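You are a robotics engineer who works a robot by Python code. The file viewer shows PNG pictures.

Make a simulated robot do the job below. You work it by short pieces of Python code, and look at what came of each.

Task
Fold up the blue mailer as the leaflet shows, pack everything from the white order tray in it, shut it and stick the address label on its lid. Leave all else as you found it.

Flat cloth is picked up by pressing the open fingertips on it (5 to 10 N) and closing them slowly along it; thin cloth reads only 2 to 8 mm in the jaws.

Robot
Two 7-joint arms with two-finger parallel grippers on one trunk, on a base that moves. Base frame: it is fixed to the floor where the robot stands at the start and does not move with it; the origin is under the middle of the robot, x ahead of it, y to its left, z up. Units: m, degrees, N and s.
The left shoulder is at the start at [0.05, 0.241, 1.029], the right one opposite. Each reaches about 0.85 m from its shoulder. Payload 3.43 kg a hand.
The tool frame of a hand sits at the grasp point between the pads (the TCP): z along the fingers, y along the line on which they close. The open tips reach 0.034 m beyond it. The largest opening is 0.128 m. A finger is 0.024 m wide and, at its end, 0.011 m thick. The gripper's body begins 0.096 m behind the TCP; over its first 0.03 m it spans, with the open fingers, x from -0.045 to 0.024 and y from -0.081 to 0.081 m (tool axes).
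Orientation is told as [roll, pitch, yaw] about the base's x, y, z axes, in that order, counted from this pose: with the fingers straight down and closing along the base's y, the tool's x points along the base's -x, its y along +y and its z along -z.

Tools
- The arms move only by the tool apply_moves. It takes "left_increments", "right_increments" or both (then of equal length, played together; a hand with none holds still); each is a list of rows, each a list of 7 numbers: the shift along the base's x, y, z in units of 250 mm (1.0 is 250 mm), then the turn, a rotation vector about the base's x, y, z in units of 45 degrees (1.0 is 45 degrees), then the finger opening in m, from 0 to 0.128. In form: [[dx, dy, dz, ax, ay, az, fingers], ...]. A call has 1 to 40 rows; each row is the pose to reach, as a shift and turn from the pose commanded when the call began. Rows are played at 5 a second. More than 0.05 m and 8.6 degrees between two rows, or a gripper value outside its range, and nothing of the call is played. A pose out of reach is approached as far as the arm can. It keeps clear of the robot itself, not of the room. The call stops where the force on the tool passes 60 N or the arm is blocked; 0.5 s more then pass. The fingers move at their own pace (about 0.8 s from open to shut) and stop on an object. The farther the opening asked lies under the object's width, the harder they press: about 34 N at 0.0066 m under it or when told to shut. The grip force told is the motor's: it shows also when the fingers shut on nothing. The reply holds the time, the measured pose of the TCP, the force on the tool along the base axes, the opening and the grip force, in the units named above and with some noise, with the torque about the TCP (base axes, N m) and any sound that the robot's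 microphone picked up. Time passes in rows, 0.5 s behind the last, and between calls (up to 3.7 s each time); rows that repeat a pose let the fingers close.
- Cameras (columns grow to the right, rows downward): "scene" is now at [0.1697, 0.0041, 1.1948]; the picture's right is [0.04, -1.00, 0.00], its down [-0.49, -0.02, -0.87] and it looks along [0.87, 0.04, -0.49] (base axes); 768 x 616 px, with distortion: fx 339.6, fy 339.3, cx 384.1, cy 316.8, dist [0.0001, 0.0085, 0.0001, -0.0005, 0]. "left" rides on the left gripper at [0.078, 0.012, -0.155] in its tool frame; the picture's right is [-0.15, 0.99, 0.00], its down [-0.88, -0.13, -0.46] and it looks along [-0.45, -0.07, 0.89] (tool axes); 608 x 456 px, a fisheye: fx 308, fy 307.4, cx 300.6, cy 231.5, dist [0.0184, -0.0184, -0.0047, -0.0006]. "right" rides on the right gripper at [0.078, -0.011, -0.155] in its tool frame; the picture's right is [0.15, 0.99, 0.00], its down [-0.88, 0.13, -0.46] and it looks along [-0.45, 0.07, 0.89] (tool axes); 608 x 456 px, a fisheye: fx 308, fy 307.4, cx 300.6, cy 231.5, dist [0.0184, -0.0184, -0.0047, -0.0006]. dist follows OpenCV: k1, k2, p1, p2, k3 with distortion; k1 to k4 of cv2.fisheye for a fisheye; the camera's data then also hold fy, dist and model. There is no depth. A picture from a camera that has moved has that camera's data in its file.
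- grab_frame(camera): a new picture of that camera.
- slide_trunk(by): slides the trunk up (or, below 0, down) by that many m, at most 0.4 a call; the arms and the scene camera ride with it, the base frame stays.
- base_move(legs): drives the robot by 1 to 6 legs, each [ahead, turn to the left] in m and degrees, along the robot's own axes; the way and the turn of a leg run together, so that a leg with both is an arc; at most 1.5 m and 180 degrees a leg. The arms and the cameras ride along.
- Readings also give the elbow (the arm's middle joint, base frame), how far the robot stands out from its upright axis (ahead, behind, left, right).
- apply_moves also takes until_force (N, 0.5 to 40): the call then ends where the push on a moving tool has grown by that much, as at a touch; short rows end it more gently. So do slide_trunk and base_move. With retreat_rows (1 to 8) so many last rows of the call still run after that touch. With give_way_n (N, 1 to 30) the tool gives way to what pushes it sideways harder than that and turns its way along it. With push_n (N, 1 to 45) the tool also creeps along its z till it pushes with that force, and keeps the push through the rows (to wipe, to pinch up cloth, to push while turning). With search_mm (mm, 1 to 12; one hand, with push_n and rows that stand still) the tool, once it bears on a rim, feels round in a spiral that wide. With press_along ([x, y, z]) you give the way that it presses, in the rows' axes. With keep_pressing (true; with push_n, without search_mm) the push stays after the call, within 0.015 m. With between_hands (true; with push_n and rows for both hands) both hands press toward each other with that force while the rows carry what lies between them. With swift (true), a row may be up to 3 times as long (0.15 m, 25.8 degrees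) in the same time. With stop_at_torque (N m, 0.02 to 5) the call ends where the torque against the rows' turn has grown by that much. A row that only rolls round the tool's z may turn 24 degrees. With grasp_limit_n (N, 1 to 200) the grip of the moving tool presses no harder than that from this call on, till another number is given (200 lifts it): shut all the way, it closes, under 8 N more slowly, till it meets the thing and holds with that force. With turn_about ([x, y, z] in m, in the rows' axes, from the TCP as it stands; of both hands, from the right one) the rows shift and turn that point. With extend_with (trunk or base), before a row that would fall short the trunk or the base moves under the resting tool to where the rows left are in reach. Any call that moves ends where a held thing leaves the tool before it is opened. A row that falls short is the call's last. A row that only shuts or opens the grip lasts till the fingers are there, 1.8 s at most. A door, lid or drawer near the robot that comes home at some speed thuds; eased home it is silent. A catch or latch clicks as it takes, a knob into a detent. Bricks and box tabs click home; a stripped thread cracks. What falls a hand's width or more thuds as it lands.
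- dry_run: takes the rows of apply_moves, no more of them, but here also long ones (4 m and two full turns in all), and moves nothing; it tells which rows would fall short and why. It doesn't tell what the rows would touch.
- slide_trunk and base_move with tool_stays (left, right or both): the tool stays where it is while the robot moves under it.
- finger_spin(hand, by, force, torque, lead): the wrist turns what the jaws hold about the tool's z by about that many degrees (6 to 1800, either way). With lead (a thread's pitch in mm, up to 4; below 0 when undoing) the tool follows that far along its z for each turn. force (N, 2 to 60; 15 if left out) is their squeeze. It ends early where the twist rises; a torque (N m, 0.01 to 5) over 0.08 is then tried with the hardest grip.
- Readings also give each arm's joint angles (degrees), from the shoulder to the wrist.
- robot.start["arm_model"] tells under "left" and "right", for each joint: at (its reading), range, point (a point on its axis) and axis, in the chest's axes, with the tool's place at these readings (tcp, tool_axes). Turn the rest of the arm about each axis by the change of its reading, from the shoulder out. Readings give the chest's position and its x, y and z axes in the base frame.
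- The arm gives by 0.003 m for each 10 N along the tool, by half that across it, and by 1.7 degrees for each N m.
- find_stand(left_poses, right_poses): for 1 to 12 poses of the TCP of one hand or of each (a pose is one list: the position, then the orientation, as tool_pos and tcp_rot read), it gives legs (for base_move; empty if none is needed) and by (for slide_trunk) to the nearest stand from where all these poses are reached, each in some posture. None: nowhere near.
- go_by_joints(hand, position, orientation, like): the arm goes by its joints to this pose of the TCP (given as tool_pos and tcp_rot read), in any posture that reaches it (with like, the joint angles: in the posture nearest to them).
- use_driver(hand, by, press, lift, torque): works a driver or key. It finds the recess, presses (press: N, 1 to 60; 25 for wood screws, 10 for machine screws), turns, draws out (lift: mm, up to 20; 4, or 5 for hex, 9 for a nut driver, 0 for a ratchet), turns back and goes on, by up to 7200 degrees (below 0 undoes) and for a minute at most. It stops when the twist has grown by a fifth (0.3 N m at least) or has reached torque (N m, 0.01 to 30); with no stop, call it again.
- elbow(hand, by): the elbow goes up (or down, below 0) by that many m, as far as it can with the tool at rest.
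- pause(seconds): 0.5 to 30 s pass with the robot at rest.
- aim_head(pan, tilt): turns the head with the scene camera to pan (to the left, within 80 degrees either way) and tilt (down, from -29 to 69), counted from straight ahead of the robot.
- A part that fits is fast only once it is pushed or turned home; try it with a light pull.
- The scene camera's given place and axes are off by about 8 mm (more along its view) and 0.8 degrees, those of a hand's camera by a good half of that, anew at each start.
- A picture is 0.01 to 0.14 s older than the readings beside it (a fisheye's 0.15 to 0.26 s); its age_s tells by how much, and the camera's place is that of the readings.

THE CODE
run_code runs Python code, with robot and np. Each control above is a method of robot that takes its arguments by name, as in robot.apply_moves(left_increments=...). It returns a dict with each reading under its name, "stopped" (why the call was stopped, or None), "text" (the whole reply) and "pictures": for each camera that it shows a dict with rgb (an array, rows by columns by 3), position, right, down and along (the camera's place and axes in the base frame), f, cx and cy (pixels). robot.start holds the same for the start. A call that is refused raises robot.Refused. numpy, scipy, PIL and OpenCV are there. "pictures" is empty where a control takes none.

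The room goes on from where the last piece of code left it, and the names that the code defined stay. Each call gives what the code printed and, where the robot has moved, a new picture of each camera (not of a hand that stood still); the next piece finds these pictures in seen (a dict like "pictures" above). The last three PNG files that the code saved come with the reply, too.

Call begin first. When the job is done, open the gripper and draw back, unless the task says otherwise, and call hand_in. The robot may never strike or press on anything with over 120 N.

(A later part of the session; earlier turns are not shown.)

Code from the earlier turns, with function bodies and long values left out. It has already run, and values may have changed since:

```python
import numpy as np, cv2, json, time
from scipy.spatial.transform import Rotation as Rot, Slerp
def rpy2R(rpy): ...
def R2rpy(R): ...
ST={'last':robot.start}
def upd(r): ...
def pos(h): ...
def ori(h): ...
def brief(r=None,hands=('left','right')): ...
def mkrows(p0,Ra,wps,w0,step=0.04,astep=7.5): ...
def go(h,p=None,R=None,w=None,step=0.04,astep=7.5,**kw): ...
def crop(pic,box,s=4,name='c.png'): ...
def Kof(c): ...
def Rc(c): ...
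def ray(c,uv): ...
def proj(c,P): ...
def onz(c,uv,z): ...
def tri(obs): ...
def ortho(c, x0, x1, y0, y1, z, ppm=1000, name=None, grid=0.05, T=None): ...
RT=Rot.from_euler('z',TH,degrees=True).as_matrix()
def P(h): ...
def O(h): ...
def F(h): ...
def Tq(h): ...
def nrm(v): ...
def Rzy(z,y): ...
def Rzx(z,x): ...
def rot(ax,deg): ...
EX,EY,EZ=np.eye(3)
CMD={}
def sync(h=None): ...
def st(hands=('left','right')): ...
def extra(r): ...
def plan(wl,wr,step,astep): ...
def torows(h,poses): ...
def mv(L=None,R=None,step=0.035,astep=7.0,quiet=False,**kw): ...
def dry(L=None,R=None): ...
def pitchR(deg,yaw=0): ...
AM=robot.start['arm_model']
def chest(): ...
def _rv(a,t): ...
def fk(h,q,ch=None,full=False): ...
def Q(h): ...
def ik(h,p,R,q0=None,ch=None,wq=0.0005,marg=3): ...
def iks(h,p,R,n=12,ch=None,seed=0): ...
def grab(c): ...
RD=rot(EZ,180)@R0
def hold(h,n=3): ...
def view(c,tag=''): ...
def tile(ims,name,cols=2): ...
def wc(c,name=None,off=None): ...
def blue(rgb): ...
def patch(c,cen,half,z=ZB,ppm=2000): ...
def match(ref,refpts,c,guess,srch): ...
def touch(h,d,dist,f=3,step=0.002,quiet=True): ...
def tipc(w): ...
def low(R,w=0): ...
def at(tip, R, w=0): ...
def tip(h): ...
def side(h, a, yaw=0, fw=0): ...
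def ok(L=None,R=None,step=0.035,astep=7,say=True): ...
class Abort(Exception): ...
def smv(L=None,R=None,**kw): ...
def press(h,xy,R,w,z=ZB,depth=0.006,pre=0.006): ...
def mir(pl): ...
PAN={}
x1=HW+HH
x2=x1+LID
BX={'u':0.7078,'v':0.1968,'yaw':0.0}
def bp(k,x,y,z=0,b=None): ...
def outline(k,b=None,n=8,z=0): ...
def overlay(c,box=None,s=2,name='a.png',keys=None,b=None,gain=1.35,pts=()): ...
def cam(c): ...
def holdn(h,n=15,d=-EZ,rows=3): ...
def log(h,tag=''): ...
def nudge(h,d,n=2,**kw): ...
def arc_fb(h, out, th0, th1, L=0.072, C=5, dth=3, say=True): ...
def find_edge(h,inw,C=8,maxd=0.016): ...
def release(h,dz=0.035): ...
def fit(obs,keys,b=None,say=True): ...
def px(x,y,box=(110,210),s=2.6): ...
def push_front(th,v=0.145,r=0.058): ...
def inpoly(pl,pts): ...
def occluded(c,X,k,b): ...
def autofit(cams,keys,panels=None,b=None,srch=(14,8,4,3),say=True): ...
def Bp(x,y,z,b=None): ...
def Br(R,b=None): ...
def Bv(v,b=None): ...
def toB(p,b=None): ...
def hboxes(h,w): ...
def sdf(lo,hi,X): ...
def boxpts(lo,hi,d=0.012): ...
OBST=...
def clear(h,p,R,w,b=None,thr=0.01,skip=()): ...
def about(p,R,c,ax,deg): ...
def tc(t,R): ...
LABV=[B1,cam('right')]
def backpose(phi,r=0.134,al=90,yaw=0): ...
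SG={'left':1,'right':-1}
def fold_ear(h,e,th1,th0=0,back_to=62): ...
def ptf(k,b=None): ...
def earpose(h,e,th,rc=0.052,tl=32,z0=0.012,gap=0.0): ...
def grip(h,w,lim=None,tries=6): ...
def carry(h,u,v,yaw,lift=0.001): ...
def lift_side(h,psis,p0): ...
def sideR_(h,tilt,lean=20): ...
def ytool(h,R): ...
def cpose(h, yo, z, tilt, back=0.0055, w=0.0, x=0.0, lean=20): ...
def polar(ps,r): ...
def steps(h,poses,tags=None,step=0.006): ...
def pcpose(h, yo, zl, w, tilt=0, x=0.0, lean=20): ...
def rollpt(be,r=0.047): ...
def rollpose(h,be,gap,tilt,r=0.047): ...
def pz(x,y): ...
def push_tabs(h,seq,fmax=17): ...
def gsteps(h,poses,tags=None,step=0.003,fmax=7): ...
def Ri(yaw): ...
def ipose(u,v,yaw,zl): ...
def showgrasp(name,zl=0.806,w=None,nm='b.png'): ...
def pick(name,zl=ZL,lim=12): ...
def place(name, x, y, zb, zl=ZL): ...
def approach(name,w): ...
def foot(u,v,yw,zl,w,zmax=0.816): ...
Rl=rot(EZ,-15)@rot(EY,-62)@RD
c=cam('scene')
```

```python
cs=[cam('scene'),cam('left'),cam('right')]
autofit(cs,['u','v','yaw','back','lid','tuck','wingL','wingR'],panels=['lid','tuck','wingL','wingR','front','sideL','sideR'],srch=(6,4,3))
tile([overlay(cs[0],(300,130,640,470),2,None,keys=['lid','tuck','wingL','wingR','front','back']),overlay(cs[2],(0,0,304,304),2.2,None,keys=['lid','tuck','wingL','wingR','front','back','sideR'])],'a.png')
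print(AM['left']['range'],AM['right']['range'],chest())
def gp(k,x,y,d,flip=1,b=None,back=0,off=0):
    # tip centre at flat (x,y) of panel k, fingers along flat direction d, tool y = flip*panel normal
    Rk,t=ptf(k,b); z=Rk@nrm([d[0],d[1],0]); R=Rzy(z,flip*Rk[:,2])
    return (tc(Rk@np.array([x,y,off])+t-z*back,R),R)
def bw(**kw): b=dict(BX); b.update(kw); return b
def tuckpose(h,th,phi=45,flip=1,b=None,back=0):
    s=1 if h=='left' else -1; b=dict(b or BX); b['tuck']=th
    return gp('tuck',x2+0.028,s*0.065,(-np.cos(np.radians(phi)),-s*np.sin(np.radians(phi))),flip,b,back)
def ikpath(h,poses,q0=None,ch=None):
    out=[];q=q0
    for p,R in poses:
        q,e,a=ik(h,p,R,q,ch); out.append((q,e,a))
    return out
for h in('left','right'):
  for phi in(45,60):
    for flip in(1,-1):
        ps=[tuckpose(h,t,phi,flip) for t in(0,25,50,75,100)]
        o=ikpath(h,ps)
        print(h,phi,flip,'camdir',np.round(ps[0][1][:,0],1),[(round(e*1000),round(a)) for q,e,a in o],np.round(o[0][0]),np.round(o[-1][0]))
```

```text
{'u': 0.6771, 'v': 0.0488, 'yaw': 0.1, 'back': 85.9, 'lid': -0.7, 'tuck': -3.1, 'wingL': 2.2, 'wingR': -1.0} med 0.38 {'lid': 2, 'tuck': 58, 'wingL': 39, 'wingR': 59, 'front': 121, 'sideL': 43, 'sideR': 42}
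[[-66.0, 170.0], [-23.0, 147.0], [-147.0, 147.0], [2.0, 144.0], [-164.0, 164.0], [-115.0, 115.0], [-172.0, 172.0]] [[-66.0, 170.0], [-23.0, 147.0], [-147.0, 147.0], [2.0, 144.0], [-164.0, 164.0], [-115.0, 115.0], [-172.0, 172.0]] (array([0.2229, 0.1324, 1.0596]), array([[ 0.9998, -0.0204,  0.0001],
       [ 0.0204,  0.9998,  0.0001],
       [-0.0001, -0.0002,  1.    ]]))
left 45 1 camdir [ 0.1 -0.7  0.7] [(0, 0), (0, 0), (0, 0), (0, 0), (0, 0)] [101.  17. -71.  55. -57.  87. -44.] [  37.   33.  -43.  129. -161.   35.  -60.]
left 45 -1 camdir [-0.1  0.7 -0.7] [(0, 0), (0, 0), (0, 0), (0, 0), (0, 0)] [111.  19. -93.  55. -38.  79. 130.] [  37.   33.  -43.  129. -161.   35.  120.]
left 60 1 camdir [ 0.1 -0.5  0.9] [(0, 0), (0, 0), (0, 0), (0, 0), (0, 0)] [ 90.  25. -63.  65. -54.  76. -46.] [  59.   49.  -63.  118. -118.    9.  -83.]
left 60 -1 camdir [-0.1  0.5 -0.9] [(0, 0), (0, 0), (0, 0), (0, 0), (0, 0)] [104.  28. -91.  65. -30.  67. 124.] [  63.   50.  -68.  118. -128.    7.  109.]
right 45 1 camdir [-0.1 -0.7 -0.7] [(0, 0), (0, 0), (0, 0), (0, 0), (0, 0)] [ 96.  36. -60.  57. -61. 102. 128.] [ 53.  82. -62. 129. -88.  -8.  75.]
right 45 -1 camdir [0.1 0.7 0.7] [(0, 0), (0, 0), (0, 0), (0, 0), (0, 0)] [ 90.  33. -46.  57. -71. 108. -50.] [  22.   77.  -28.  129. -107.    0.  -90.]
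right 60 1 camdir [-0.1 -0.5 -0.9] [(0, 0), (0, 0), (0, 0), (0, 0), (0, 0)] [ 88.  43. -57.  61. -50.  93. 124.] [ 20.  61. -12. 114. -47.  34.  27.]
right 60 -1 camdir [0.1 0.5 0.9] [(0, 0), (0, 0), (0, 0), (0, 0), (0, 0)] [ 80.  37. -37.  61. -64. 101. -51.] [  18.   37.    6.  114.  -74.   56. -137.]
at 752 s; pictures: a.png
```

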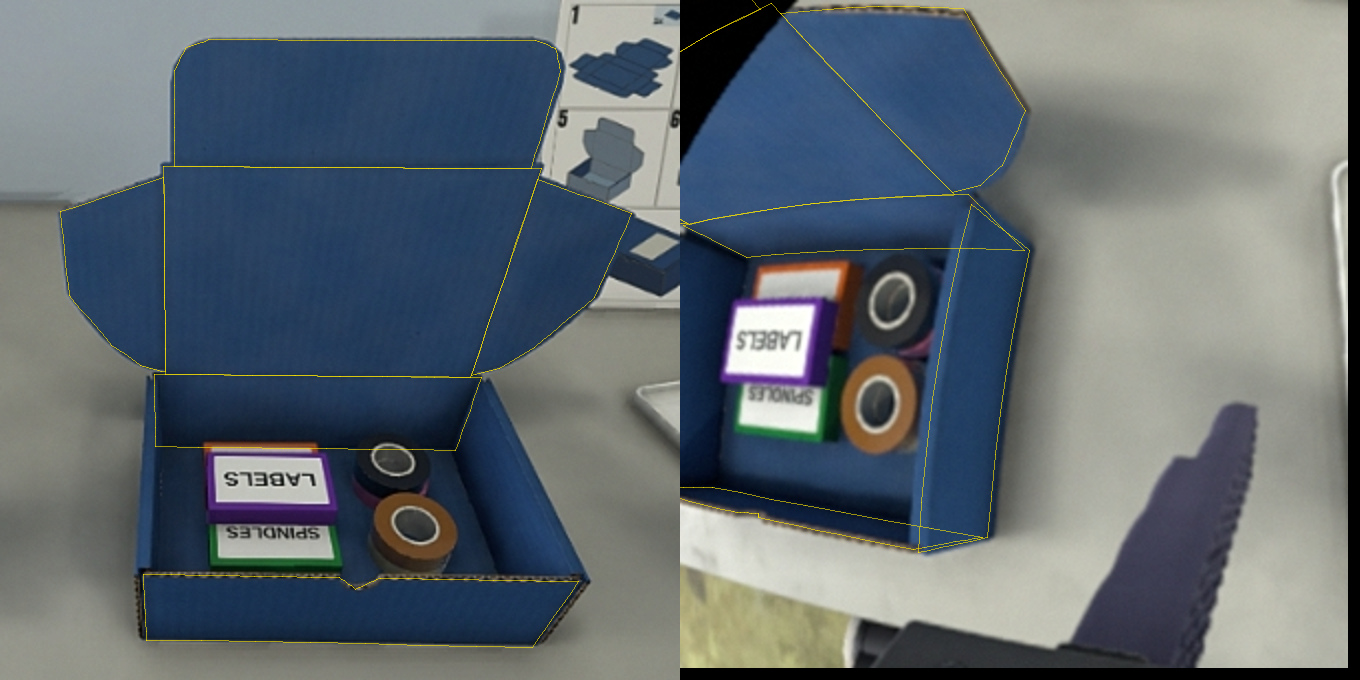

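```python
Rw=sideR_('right',0,20)
def wallp(h,x,z,R,y=None): return (at(Bp(x,SG[h]*0.117 if y is None else y,z),R),R)
print(SG)
pr=wallp('right',-0.035,0.052,Rw)
print(clear('right',*pr,0.03,skip=('sideR','brR','inR','feR','beR')))
PH=55
for bk in(0.12,0.075,0): print(bk,clear('left',*tuckpose('left',BX['tuck'],PH,1,back=bk),0.03))
for t in(25,50,75,100): 
    p,R=tuckpose('left',t,PH,1); q,e,a=ik('left',p,R); print(t,clear('left',p,R,0.003,b=bw(tuck=t),skip=('tuck',)),np.round(q),np.round(fk('left',q,full=True)[2][3],2))
pre=tuckpose('left',BX['tuck'],PH,1,back=0.085)
mid=(np.array([0.68,0.30,1.10]),Rot.from_rotvec(Rot.from_matrix(pre[1]@CMD['left'][1].T).as_rotvec()*0.5).as_matrix()@CMD['left'][1])
print(pre[0],ok(L=[(np.array([0.64,0.31,1.05]),None,0.03),mid,pre]))
smv(R=[wallp('right',-0.035,0.11,Rw)+(0.03,),wallp('right',-0.035,0.09,Rw)],quiet=True); grip('right',0.03,200)
smv(L=[(np.array([0.64,0.31,1.05]),None,0.03),mid,pre,(None,)],quiet=True); grip('left',0.03,200); st()
```

```text
{'left': 1, 'right': -1}
[]
0.12 []
0.075 []
0 []
25 [] [ 92.  35. -67.  88. -67.  61. -49.] [0.53 0.54 1.08]
50 [] [ 94.  45. -77. 108. -82.  38. -51.] [0.5  0.59 1.08]
75 [] [ 106.   50. -103.  121. -145.   12.   -9.] [0.47 0.6  1.12]
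100 [] [  60.   48.  -65.  122. -161.   14.  -41.] [0.46 0.6  0.96]
[0.7869 0.2114 1.1215] (True, 'every row is in reach')
right width 0.0302 grip 0.0
left width 0.0296 grip 0.0
t 759.6 stopped: None
  l P [0.7845 0.2084 1.1192] err [-2.4 -3.1 -2.3] [ 0.1  0.1 -0. ] F [-0.6 -0.3 -0.3] w 0.0296 gf 0.0 q [101  24 -67  49 -49  92 -48]
  r P [ 0.6273 -0.0688  0.9264] err [-3.2 -0.6  0.3] [-0.  -0.1 -0.4] F [-0.6 -0.3  0.7] w 0.0302 gf 0.0 q [ 87  55 -67 132 -97 102  75]
at 760 s; pictures: scene, right, left
```

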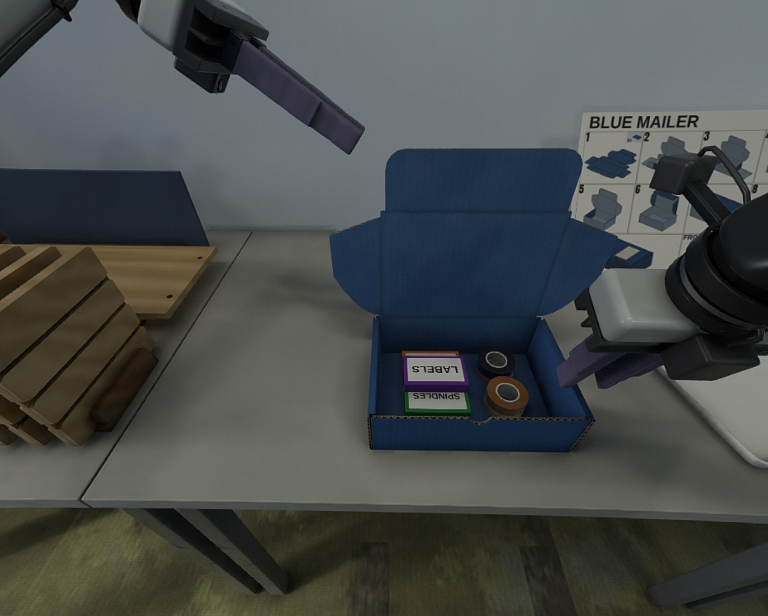

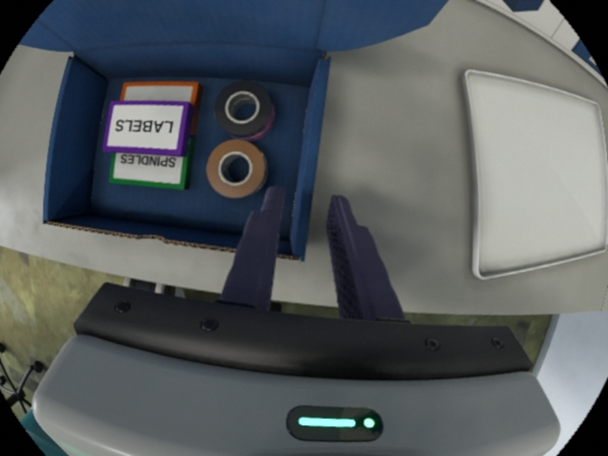

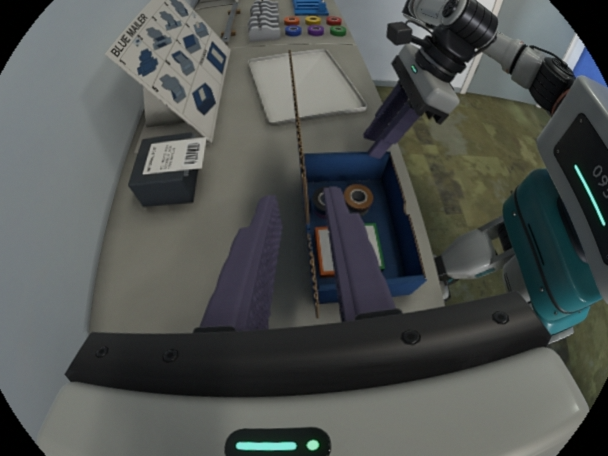

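```python
cl=wc(view('left')); LABV.append(cl); cr=cam('right')
autofit([cam('scene'),cr],['u','v','yaw'],panels=['front','sideL','sideR'],srch=(4,3))
pr=wallp('right',-0.035,0.052,Rw)
r=mv(R=[wallp('right',-0.035,0.085,Rw),(None,),(None,)],quiet=True)
r=mv(R=[pr],step=0.005,until_force=4,quiet=True); extra(r)
grip('right',0.0,15,tries=10); st(['right'])
tile([overlay(cl,(200,20,460,340),3,None,keys=['lid','tuck','wingL','wingR','back']),crop(cl,(110,110,240,220),6,'c.png')],'a.png')
```

```text
{'u': 0.6773, 'v': 0.0488, 'yaw': 0.1} med 0.06 {'front': 81, 'sideL': 17, 'sideR': 14}
right width 0.0089 grip 15.4
t 765.0 stopped: None
  r P [ 0.6289 -0.0685  0.8873] err [-2.  -0.2 -0.8] [ 0.1 -0.1 -0.4] F [-0.1  0.6  0.1] w 0.0089 gf 15.4 q [  82   56  -70  133 -104   98   75]
at 765 s; pictures: scene, right, c.png, a.png
```

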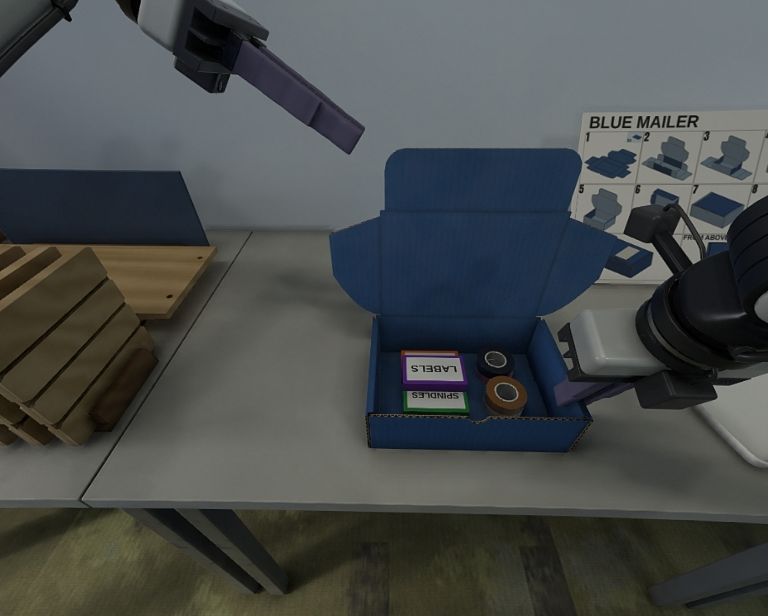

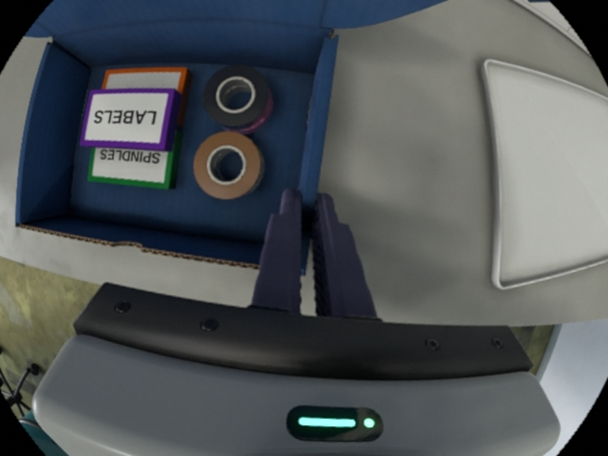

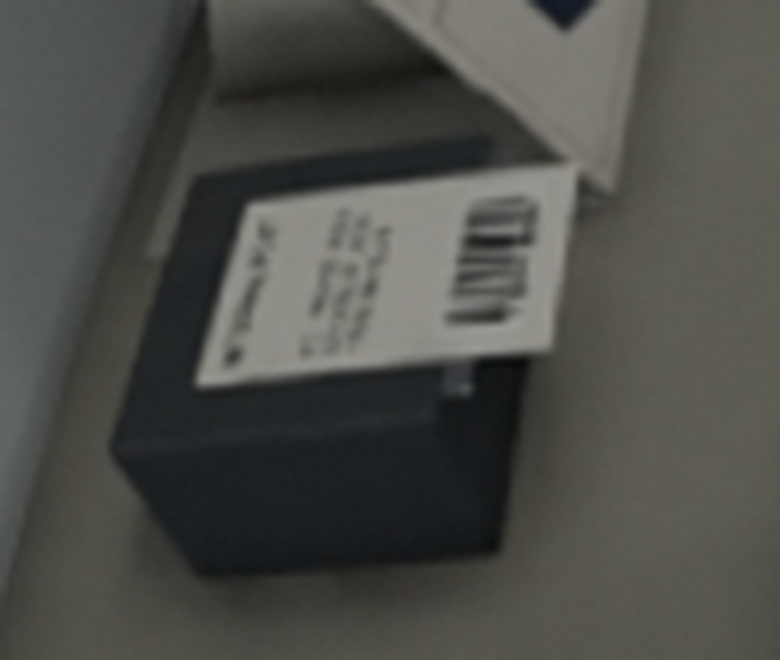

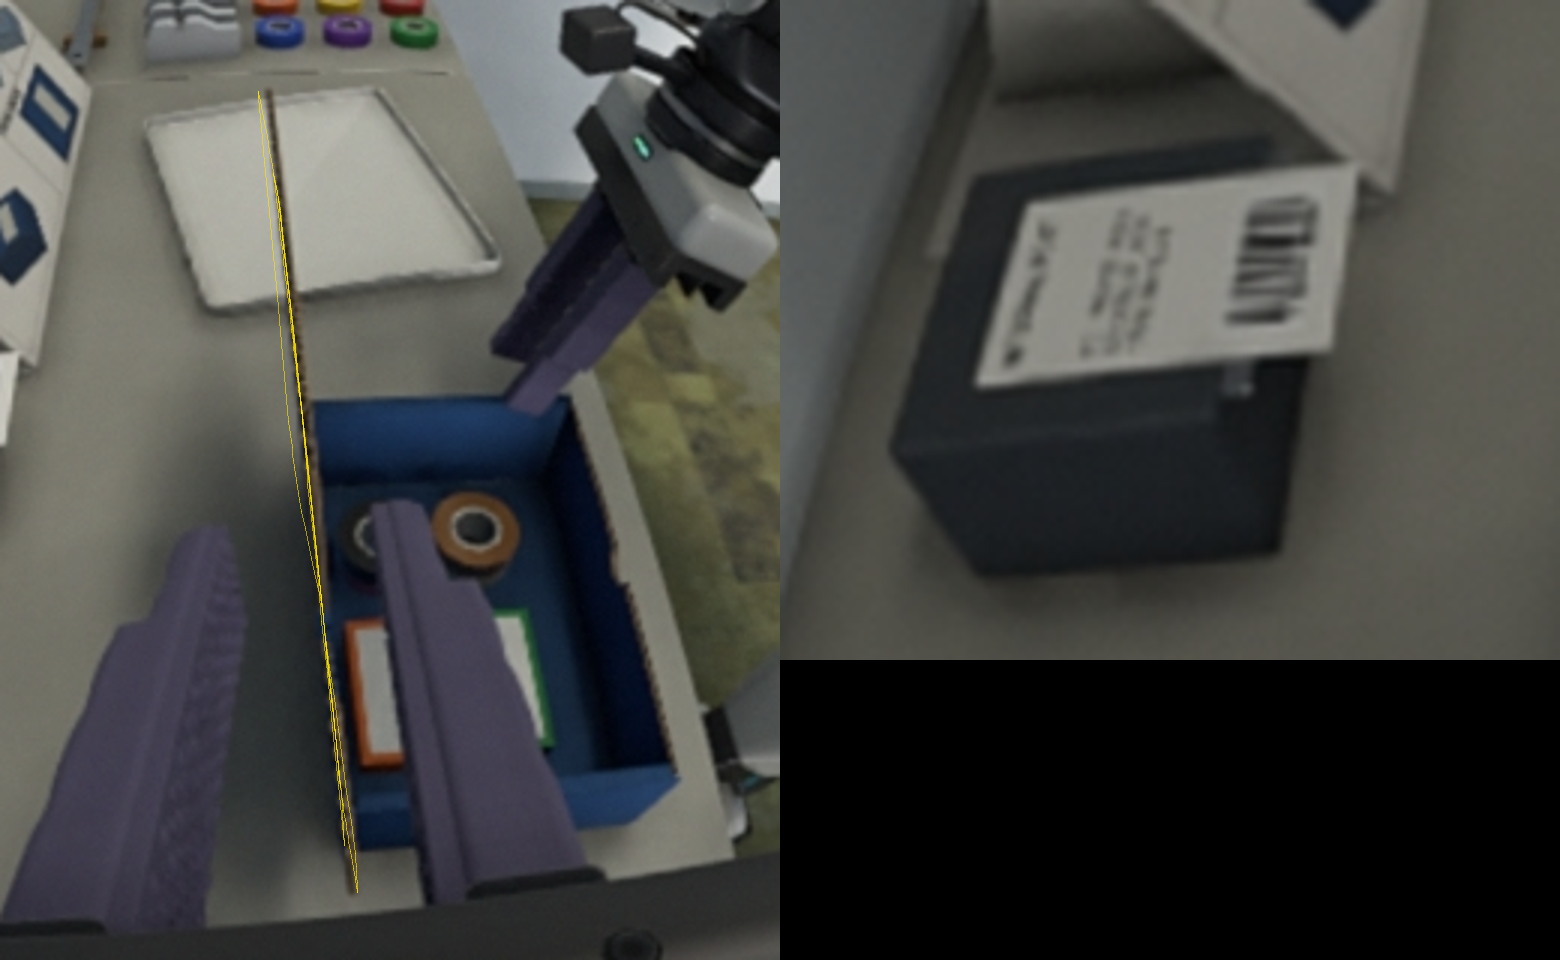

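```python
autofit([cam('scene'),cam('right')],['u','v','yaw'],panels=['front','sideL','sideR','wingL','wingR'],srch=(4,3))
BX.update(tuck=-0.7,lid=-0.5,back=85.9)
r=mv(L=[tuckpose('left',BX['tuck'],PH,1,back=0.06),tuckpose('left',BX['tuck'],PH,1)],step=0.005,until_force=3,quiet=True); extra(r)
mv(L=[(None,),(None,)],quiet=True); st(['left'])
print(ok(L=[tuckpose('left',t,PH,1) for t in range(5,106,5)]))
r=robot.pause(seconds=1); upd(r); print(r['text'])
```

```text
{'u': 0.6781, 'v': 0.05, 'yaw': -0.5} med 0.13 {'front': 83, 'sideL': 17, 'sideR': 14, 'wingL': 43, 'wingR': 33}
t 769.3 stopped: None
  l P [0.7752 0.1398 1.0721] err [-4.5 -2.3 -1.4] [-0.  -0.2  0.1] F [0.  0.3 0.8] w 0.0296 gf 0.0 q [ 96  23 -71  61 -51  79 -46]
(True, 'every row is in reach')
clock: 770.3
left_tool_pos: [0.7903, -0.0241, 1.0734]
left_tcp_rot: [9.0, 54.8, 84.9]
left_force: [0.3, 0.1, -0.6]
left_mean force: [-0.39, 0.07, -0.1]
left_wrist_torque: [0.01, 0.01, 0.01]
left_width: 0.0296
left_finger_force: 0.0
left_joint angles: [96.6, 23.1, -70.7, 61.0, -50.7, 78.7, -46.4]
left_elbow: [0.6426, 0.3587, 1.0946]
right_tool_pos: [0.6009, -0.1978, 0.8873]
right_tcp_rot: [0.0, 20.1, 167.6]
right_force: [-1.1, 0.4, -0.2]
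right_mean force: [-0.41, -0.21, 0.07]
right_wrist_torque: [0.02, 0.02, 0.05]
right_width: 0.0089
right_finger_force: 15.6
right_joint angles: [82.4, 55.8, -69.5, 133.3, -103.1, 98.7, 75.2]
right_elbow: [0.3886, -0.4403, 1.041]
trunk travel left (down, up): [-0.231, 0.17]
robot x, y, heading: [0.2477, 0.0806, -11.0]
stands out: [0.631, 0.28, 0.417, 0.552]
chest position: [0.2455, 0.0835, 1.0568]
chest axes: [[0.9822, -0.188, 0.0], [0.188, 0.9822, 0.0], [0.0, 0.0, 1.0]]
head pan, tilt: [0.0, 41.9]
stops so far: 1, the hardest at 74 N
at 770 s; pictures: scene, left
```

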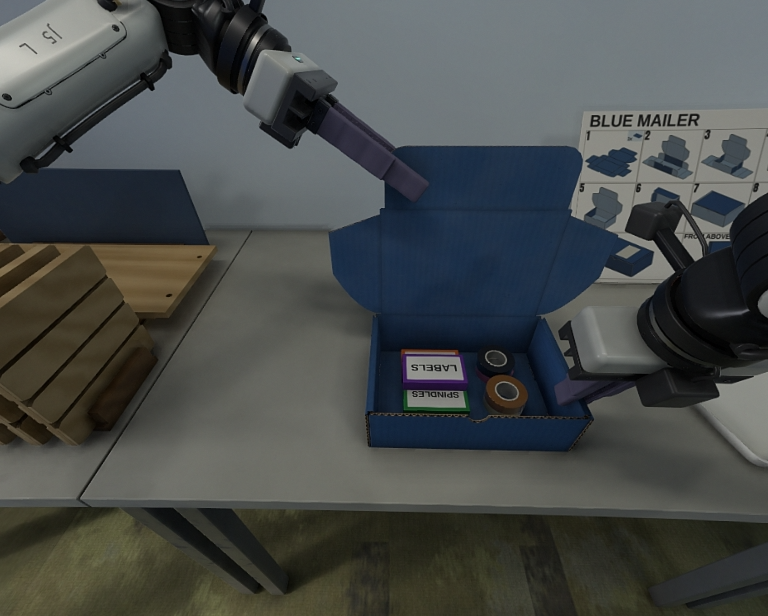

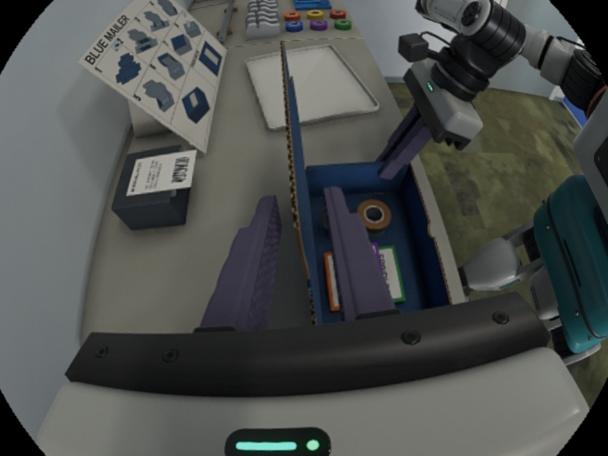

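```python
grip('left',0.0,200); mv(L=[(None,),(None,)],quiet=True); st()
print('Tq',Tq('left'))
def wr(h,n=0.6):
    r=upd(robot.pause(seconds=n)); return RT.T@np.array(r[h+'_mean force']),Tq(h)
def elb(h): return RT.T@np.array(ST['last'][h+'_elbow'])
TK=dict(p0=CMD['left'][0].copy(),R0=CMD['left'][1].copy(),pm=P('left').copy(),off=np.zeros(3),th=0)
TK['c']=bp('lid',x2,0)+(CMD['left'][0]-P('left'))*[0,0,1]; TK['ax']=Bv([0,-1,0]); TK['a']=ptf('lid')[0][:,0]
def tuckto(ths,fmax=18):
    h='left'
    for t in ths:
        p,R=about(TK['p0'],TK['R0'],TK['c'],TK['ax'],t)
        smv(L=[(p+TK['off'],R)],step=0.004,astep=3,quiet=True); f,tq=wr(h); TK['th']=t
        cc=P(h)+O(h)@(TK['R0'].T@(bp('lid',x2,0)-TK['pm']))
        tau=(tq+np.cross(P(h)-cc,f))@TK['ax']
        fa=f@TK['a']; fy=f@Bv(EY)
        TK['off']+=TK['a']*np.clip((fa-1)*0.00018,-0.002,0.002)+Bv(EY)*np.clip(fy*0.00018,-0.002,0.002)
        ang=np.degrees(Rot.from_matrix(O(h)@TK['R0'].T).as_rotvec())@TK['ax']
        print(t,'ang %.1f tau %.2f'%(ang,tau),'F',np.round(f,1),'Fr',np.round(wr('right',0.5)[0],1),'w',ST['last']['left_width'],'cc',np.round(toB(cc),4),'elb',np.round(elb(h),2),'q',np.round(Q(h)[4:]))
        if np.linalg.norm(f)>fmax: print('high force'); break
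tuckto([5,10,20,30,40,50])
```

```text
left width 0.0021 grip 34.1
t 772.3 stopped: None
  l P [0.7781 0.1408 1.0734] err [-1.5 -1.3 -0.1] [ 0.2 -0.   0. ] F [ 0.4 -0.2 -0.2] w 0.0021 gf 34.0 q [ 97  23 -71  61 -51  79 -46]
  r P [ 0.6289 -0.0685  0.8873] err [-2.  -0.2 -0.8] [-0.  -0.1 -0.5] F [-0.5 -0.5 -0.1] w 0.0089 gf 15.7 q [  82   56  -70  133 -103   99   75]
Tq [0.0098 0.0021 0.04  ]
5 ang 5.0 tau -0.04 F [ 0.1 -0.2  2.5] Fr [ 0.1  0.1 -0. ] w 0.0021 cc [ 0.0953 -0.0008  0.2254] elb [0.55 0.5  1.09] q [-53.  75. -47.]
10 ang 9.8 tau -0.07 F [-0.7  0.3  0.2] Fr [-0.1  0.1 -0.2] w 0.0021 cc [0.0952 0.     0.2258] elb [0.54 0.51 1.09] q [-55.  71. -48.]
20 ang 19.6 tau -0.22 F [-1.  -0.4  2.6] Fr [0.7 0.2 0.2] w 0.0021 cc [ 0.0948 -0.0004  0.227 ] elb [0.54 0.53 1.08] q [-60.  64. -49.]
30 ang 29.6 tau -0.29 F [-1.7 -2.2  1. ] Fr [0.5 0.6 0.2] w 0.0021 cc [ 0.093  -0.0004  0.2279] elb [0.52 0.55 1.08] q [-66.  57. -50.]
40 ang 39.6 tau -0.22 F [-1.3 -0.7  0.1] Fr [ 0.5  0.6 -0.1] w 0.0021 cc [ 0.094  -0.0009  0.2279] elb [0.51 0.56 1.07] q [-74.  50. -52.]
50 ang 49.6 tau -0.23 F [-1.1 -0.8  1. ] Fr [ 1.1  0.8 -0.2] w 0.0021 cc [ 0.0948 -0.0014  0.2281] elb [0.5  0.58 1.06] q [-82.  42. -52.]
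at 785 s; pictures: scene, left
```

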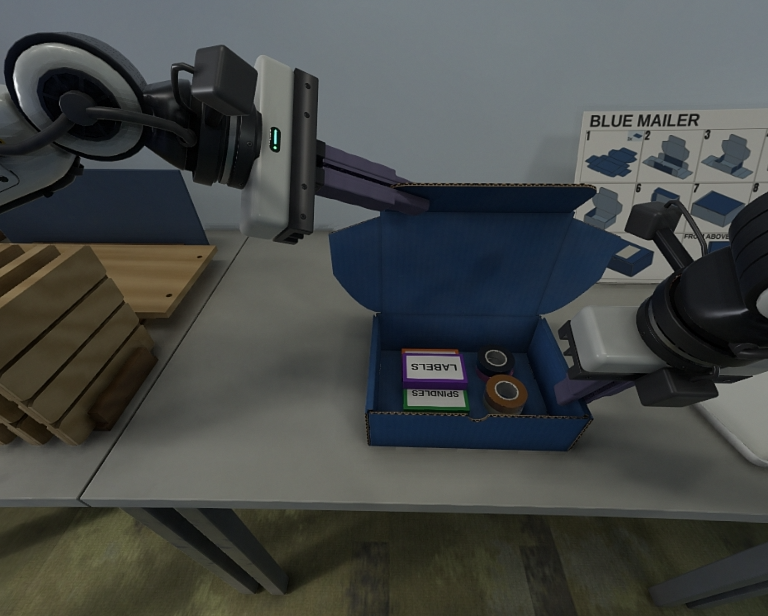

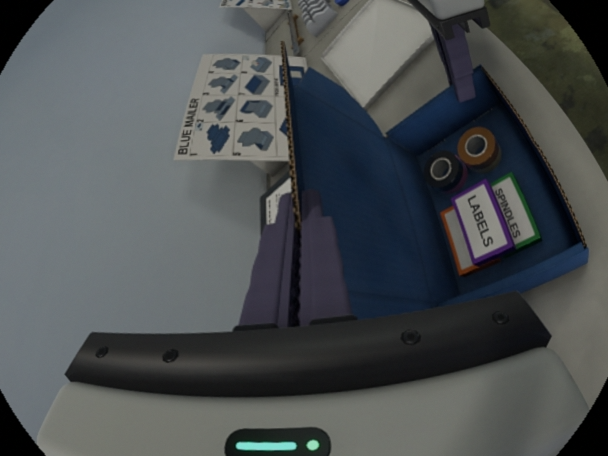

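```python
tuckto([60,70,80])
print(np.round(fk('left',Q('left'),full=True)[2],3))
```

```text
60 ang 59.8 tau -0.23 F [-1.7 -0.7  2.5] Fr [1.1 0.6 0.4] w 0.0021 cc [ 0.0941 -0.0007  0.2277] elb [0.49 0.59 1.06] q [-94.  34. -51.]
70 ang 70.1 tau -0.24 F [-0.8 -0.2  4.1] Fr [0.8 0.7 0.1] w 0.0021 cc [0.0953 0.     0.2277] elb [0.48 0.6  1.04] q [-109.   28.  -48.]
80 ang 80.4 tau -0.19 F [-0.9 -1.6  4.2] Fr [ 0.3  0.9 -0. ] w 0.0021 cc [ 0.0937 -0.0012  0.2297] elb [0.47 0.6  1.02] q [-126.   24.  -45.]
[[0.269 0.311 1.059]
 [0.268 0.375 1.059]
 [0.325 0.447 1.045]
 [0.474 0.604 1.017]
 [0.526 0.523 1.035]
 [0.597 0.336 1.076]
 [0.627 0.29  1.067]]
at 792 s; pictures: scene, left
```

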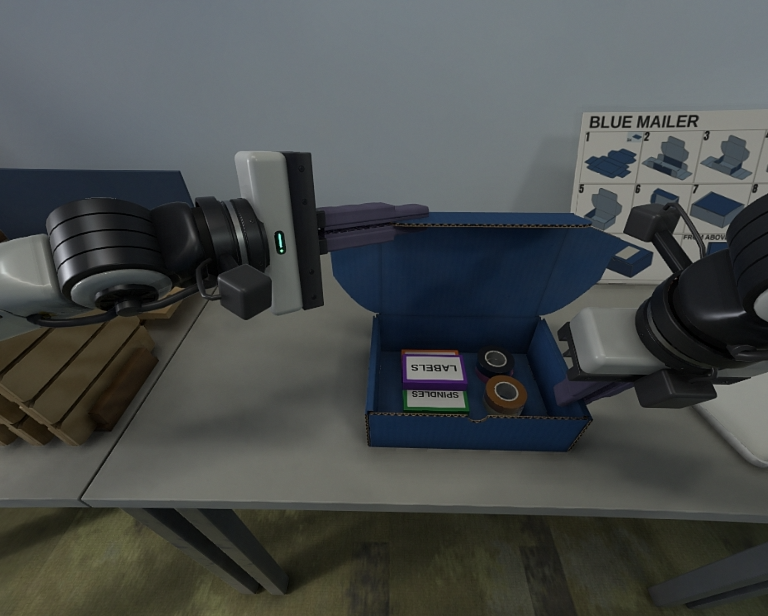

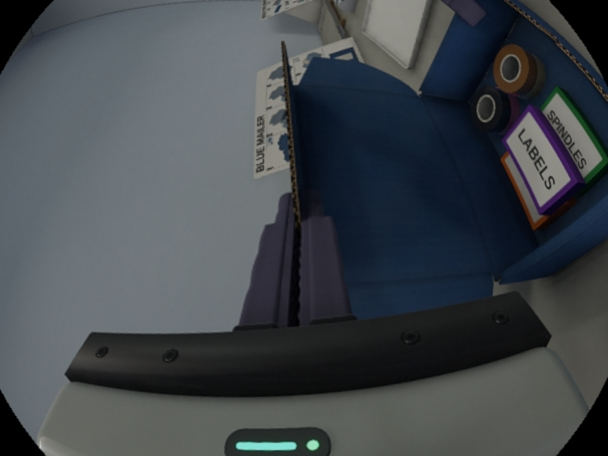

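```python
r=upd(robot.elbow(hand='left',by=0.09)); extra(r); st(['left']); print(elb('left'))
tuckto([85,92,100])
print(np.round(fk('left',Q('left'),full=True)[2],3))
```

```text
t 793.2 stopped: None
  l P [0.7268 0.1401 1.0403] err [-2.9 -1.5  0.5] [-0.  -0.4 -0.2] F [-1.3 -2.8  4.7] w 0.0021 gf 34.4 q [ 103   51 -102  122 -160   12    0]
[0.4678 0.6074 1.1042]
85 ang 85.0 tau -0.20 F [-0.9 -0.5  4.9] Fr [0.4 0.7 0.2] w 0.0021 cc [ 0.0942 -0.0018  0.2293] elb [0.47 0.61 1.08] q [-165.   14.   -3.]
92 ang 91.9 tau -0.18 F [-0.5  1.5  3.6] Fr [ 0.4 -0.1 -0.2] w 0.0021 cc [ 0.0947 -0.0019  0.2296] elb [0.47 0.61 1.02] q [-165.   15.  -18.]
100 ang 100.0 tau -0.19 F [-0.9  2.4  4.1] Fr [ 0.6 -1.2 -0.4] w 0.0021 cc [ 0.094  -0.0002  0.2302] elb [0.46 0.6  0.97] q [-165.   13.  -33.]
[[0.269 0.311 1.059]
 [0.268 0.375 1.059]
 [0.321 0.447 1.033]
 [0.461 0.602 0.971]
 [0.516 0.521 0.982]
 [0.593 0.336 1.014]
 [0.624 0.29  1.017]]
at 799 s; pictures: scene, left
```

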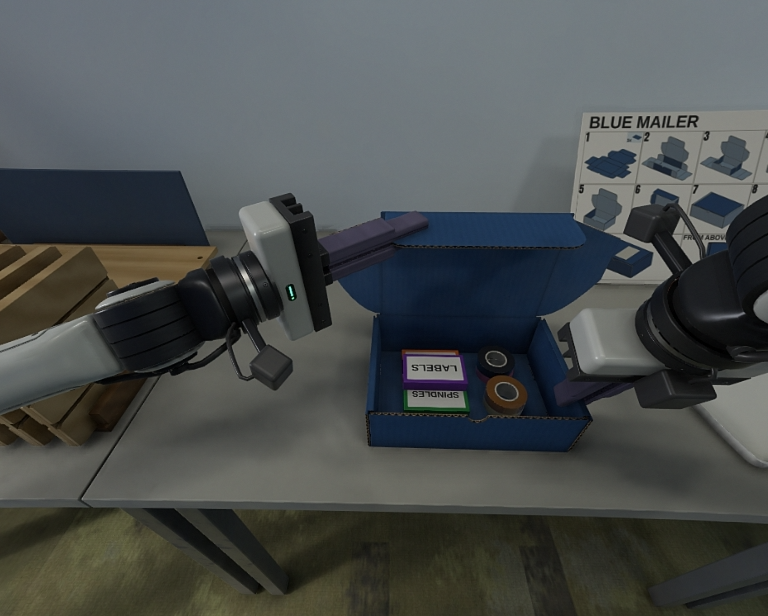

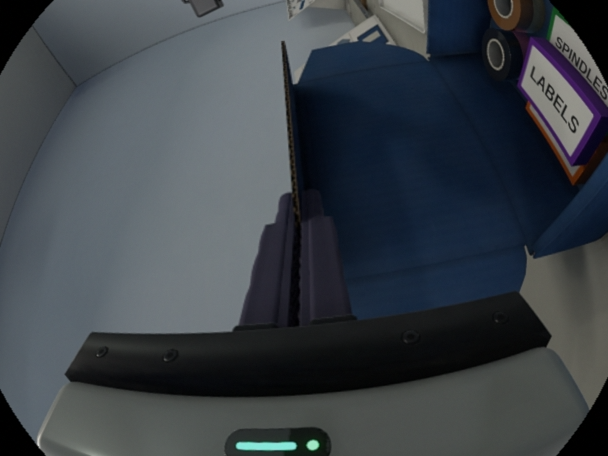

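```python
tuckto([92,84,76,68,60])
```

```text
92 ang 92.2 tau -0.10 F [-0.5 -0.5  1.9] Fr [ 0.7 -0.5  0.2] w 0.0021 cc [ 0.094  -0.0005  0.2307] elb [0.47 0.6  0.99] q [-148.   18.  -40.]
84 ang 84.0 tau -0.04 F [0.1 0.4 1.1] Fr [-0.6 -0.3  0.3] w 0.0021 cc [ 0.0952 -0.0013  0.2299] elb [0.47 0.6  1.02] q [-135.   20.  -39.]
76 ang 76.1 tau -0.12 F [-0.4  0.   0. ] Fr [ 0.1 -0.1 -0.2] w 0.0021 cc [ 0.0942 -0.0012  0.2293] elb [0.48 0.61 1.05] q [-122.   21.  -41.]
68 ang 68.2 tau -0.12 F [ 0.4 -0.9  0.1] Fr [-0.1  0.7 -0. ] w 0.0021 cc [0.0953 0.     0.2297] elb [0.48 0.6  1.07] q [-107.   24.  -45.]
60 ang 60.2 tau -0.07 F [ 0.3 -0.   0. ] Fr [ 0.  -0.2  0.1] w 0.0021 cc [ 0.0953 -0.0001  0.2296] elb [0.49 0.59 1.09] q [-93.  29. -49.]
at 811 s; pictures: scene, left
```

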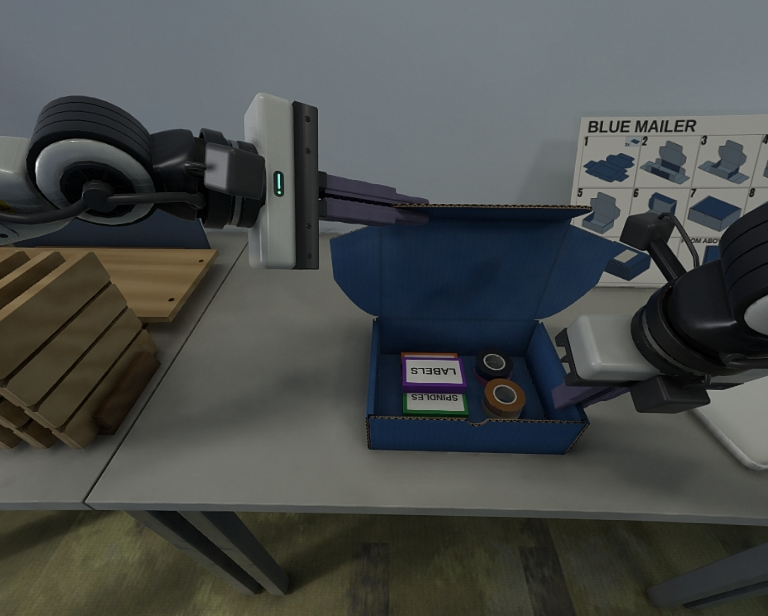

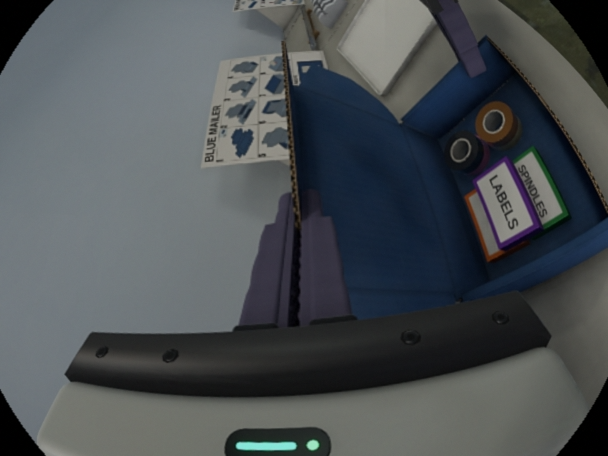

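```python
grip('left',0.03,200)
p,R=CMD['left']; smv(L=[(p-R[:,2]*0.085+[0,0,0.01],),(None,)],step=0.015,quiet=True)
grip('right',0.028,200); smv(R=[(CMD['right'][0]+[0,0,0.05],),(CMD['right'][0]+[0.0,-0.10,0.09],)],step=0.015,quiet=True)
BX['tuck']=60
cs=[wc(view('scene')),cam('left'),cam('right')]
autofit(cs,['u','v','yaw','back','lid','tuck','wingL','wingR'],panels=['lid','tuck','wingL','wingR','front','sideL','sideR'],srch=(10,6,4,3))
tile([overlay(cs[0],(300,130,640,470),2,None,keys=['lid','tuck','wingL','wingR','front','back']),overlay(cs[1],None,1.4,None,keys=['lid','tuck','wingL','wingR','front','back','sideR'])],'a.png')
WK={'left':'wingL','right':'wingR'}
def wingpose(h,th,phi=45,flip=1,b=None,back=0,s_=0.092,d_=0.028):
    s=SG[h]; b=dict(b or BX); b[WK[h]]=th
    return gp(WK[h],x1+s_,s*(0.109+d_),(-np.cos(np.radians(phi)),-s*np.sin(np.radians(phi))),flip,b,back)
for h in('left','right'):
  for phi in(35,50):
    for flip in(1,-1):
        ps=[wingpose(h,t,phi,flip) for t in(0,30,60,95)]+[wingpose(h,93,phi,flip,bw(lid=l)) for l in (15,30,45)]
        o=ikpath(h,ps)
        print(h,phi,flip,'camdir',np.round(ps[0][1][:,0],1),[(round(e*1000),round(a)) for q,e,a in o],np.round(o[0][0]),np.round(o[3][0]))
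```

```text
left width 0.0301 grip 0.1
right width 0.0277 grip 0.1
{'u': 0.6786, 'v': 0.0501, 'yaw': -0.2, 'back': 85.4, 'lid': -0.0, 'tuck': 61.9, 'wingL': 2.9, 'wingR': 3.6} med 0.06 {'lid': 3, 'tuck': 48, 'wingL': 67, 'wingR': 82, 'front': 124, 'sideL': 36, 'sideR': 51}
left 35 1 camdir [ 0.  -0.8  0.6] [(0, 0), (0, 0), (0, 0), (0, 0), (0, 0), (0, 0), (0, 0)] [100.  27. -84.  66. -57.  84. -49.] [120.  14. -99.  98. -92.  83.  87.]
left 35 -1 camdir [-0.   0.8 -0.6] [(52, 34), (12, 7), (0, 0), (0, 0), (0, 0), (0, 0), (0, 0)] [ 104.   38.  -88.  108.  -90.   61. -169.] [ 100.   13.  -77.   98. -109.  102.  -96.]
left 50 1 camdir [ 0.1 -0.6  0.8] [(0, 0), (0, 0), (0, 0), (0, 0), (0, 0), (0, 0), (7, 3)] [ 91.  35. -79.  70. -50.  76. -55.] [ 106.   15.  -88.  111. -119.   97.   97.]
left 50 -1 camdir [-0.1  0.6 -0.8] [(12, 9), (18, 11), (0, 0), (0, 0), (0, 0), (0, 0), (7, 3)] [ 121.   24. -144.   68. -161.  -65.  -95.] [ 157.   -7. -136.  111.  -81.   41.  -73.]
right 35 1 camdir [-0.  -0.8 -0.6] [(0, 0), (0, 0), (16, 12), (55, 42), (59, 44), (27, 7), (67, 9)] [ 88.  44. -61.  64. -69. 103. 121.] [ 142.   44. -144.   90.  -33.   53.  169.]
right 35 -1 camdir [0.  0.8 0.6] [(0, 0), (0, 0), (0, 0), (0, 0), (0, 0), (27, 7), (44, 11)] [ 84.  42. -52.  64. -74. 107. -58.] [  86.   42.  -59.  116. -112.  109.   69.]
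right 50 1 camdir [-0.1 -0.6 -0.8] [(0, 0), (0, 0), (17, 13), (59, 44), (15, 4), (53, 8), (59, 11)] [ 81.  49. -58.  62. -57.  98. 115.] [ 142.   61. -144.  106.  -43.   33.  169.]
right 50 -1 camdir [0.1 0.6 0.8] [(0, 0), (0, 0), (0, 0), (0, 0), (15, 4), (42, 10), (39, 13)] [ 76.  46. -46.  62. -65. 102. -63.] [  79.   45.  -58.  130. -128.  107.   73.]
at 818 s; pictures: scene, right, left, a.png
```

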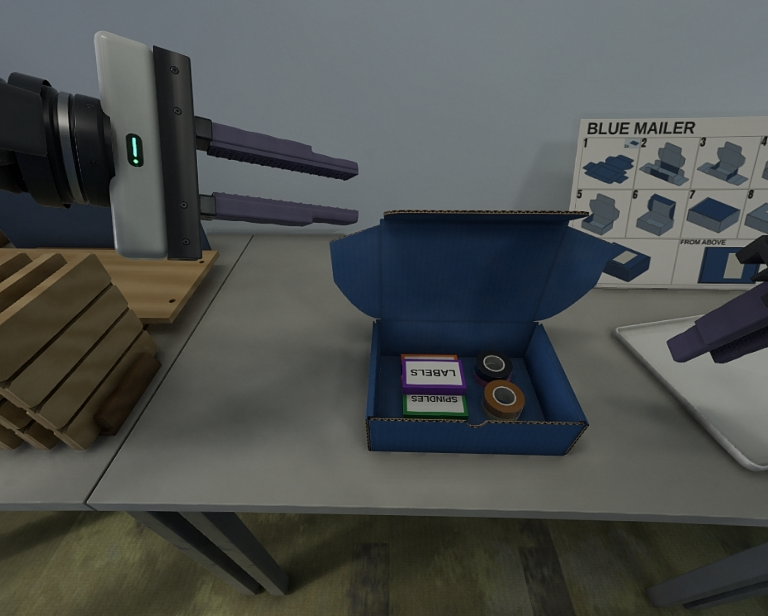

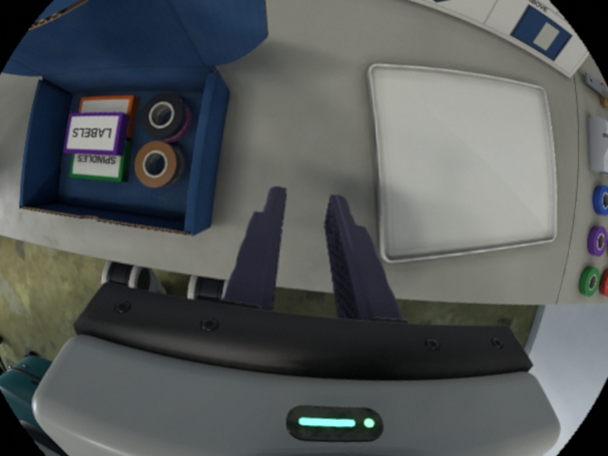

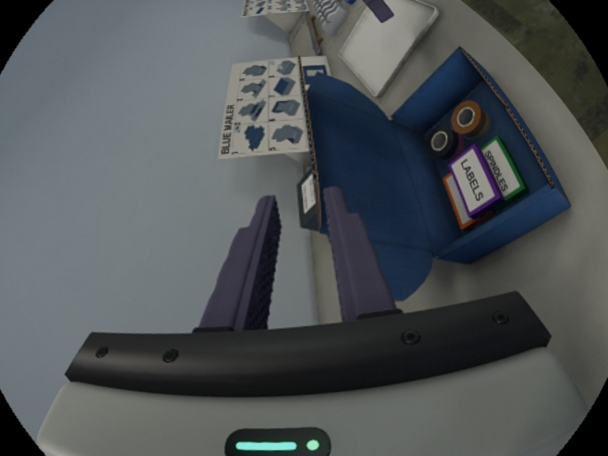

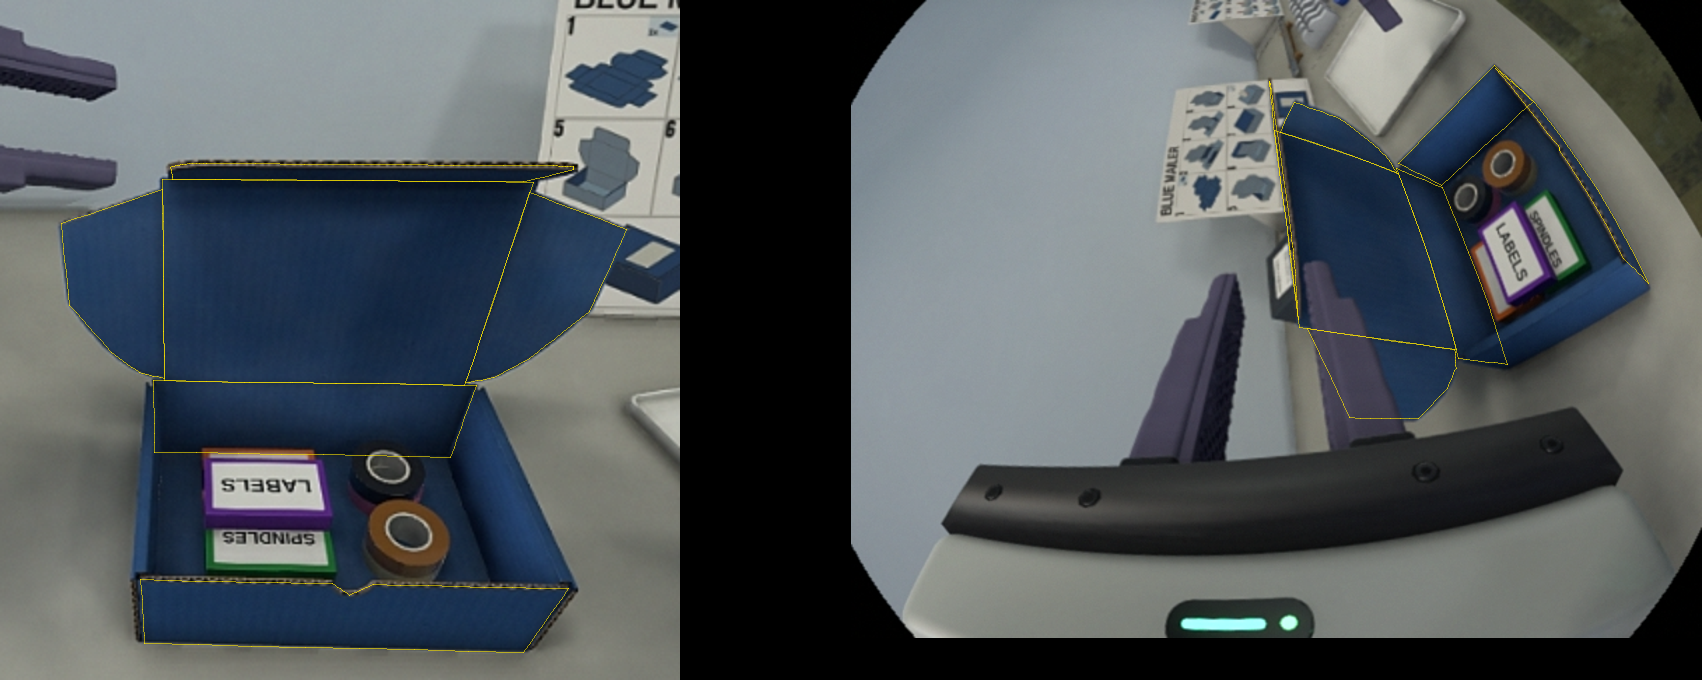

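```python
FL={'left':1,'right':-1}; PW=35
def wp_(h,th,back=0,b=None): return wingpose(h,th,PW,FL[h],b,back,s_=0.092,d_=0.028)
def midR(A,B,f=0.5): return Rot.from_rotvec(Rot.from_matrix(B@A.T).as_rotvec()*f).as_matrix()@A
def pathclear(h,poses,w,b=None,**kw):
    out=plan(poses if h=='left' else None,poses if h=='right' else None,0.02,7)[h]; s=set()
    for i,(p,R,g) in enumerate(out):
        for x in clear(h,p,R,w,b,**kw): s.add((i,x))
    return sorted(s)
for h in FL:
    print(h,[clear(h,*wp_(h,t),0.003,b=bw(**{WK[h]:t}),skip=(WK[h],)) for t in(2,30,60,80,97)],clear(h,*wp_(h,2),0.03))
pl=wp_('left',2,0.085); pr=wp_('right',2,0.085)
Lw=[(np.array([0.72,0.27,1.10]),midR(CMD['left'][1],pl[1],0.5)),pl,(None,)]
Rw_=[(np.array([0.69,-0.19,1.07]),midR(CMD['right'][1],pr[1],0.4),0.03),pr,(None,)]
print(pathclear('left',Lw,0.03),pathclear('right',Rw_,0.03))
smv(L=Lw,R=Rw_,quiet=True); grip('right',0.03,200); st()
```

```text
left [[], [], [], [], []] []
right [[], [], [], [], []] []
[] []
right width 0.0299 grip 0.1
t 821.8 stopped: None
  l P [0.7741 0.2525 1.0622] err [-2.1 -2.4 -1.1] [ 0. -0.  0.] F [-0.2 -0.1  1. ] w 0.0301 gf 0.1 q [107  29 -85  59 -52  92 -50]
  r P [ 0.7733 -0.1549  1.0631] err [-1.3  0.6 -0.2] [-0.2  0.1 -0.4] F [0.2 0.4 0.4] w 0.0299 gf 0.1 q [ 98  42 -62  50 -70 113 -62]
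at 822 s; pictures: scene, right, left
```

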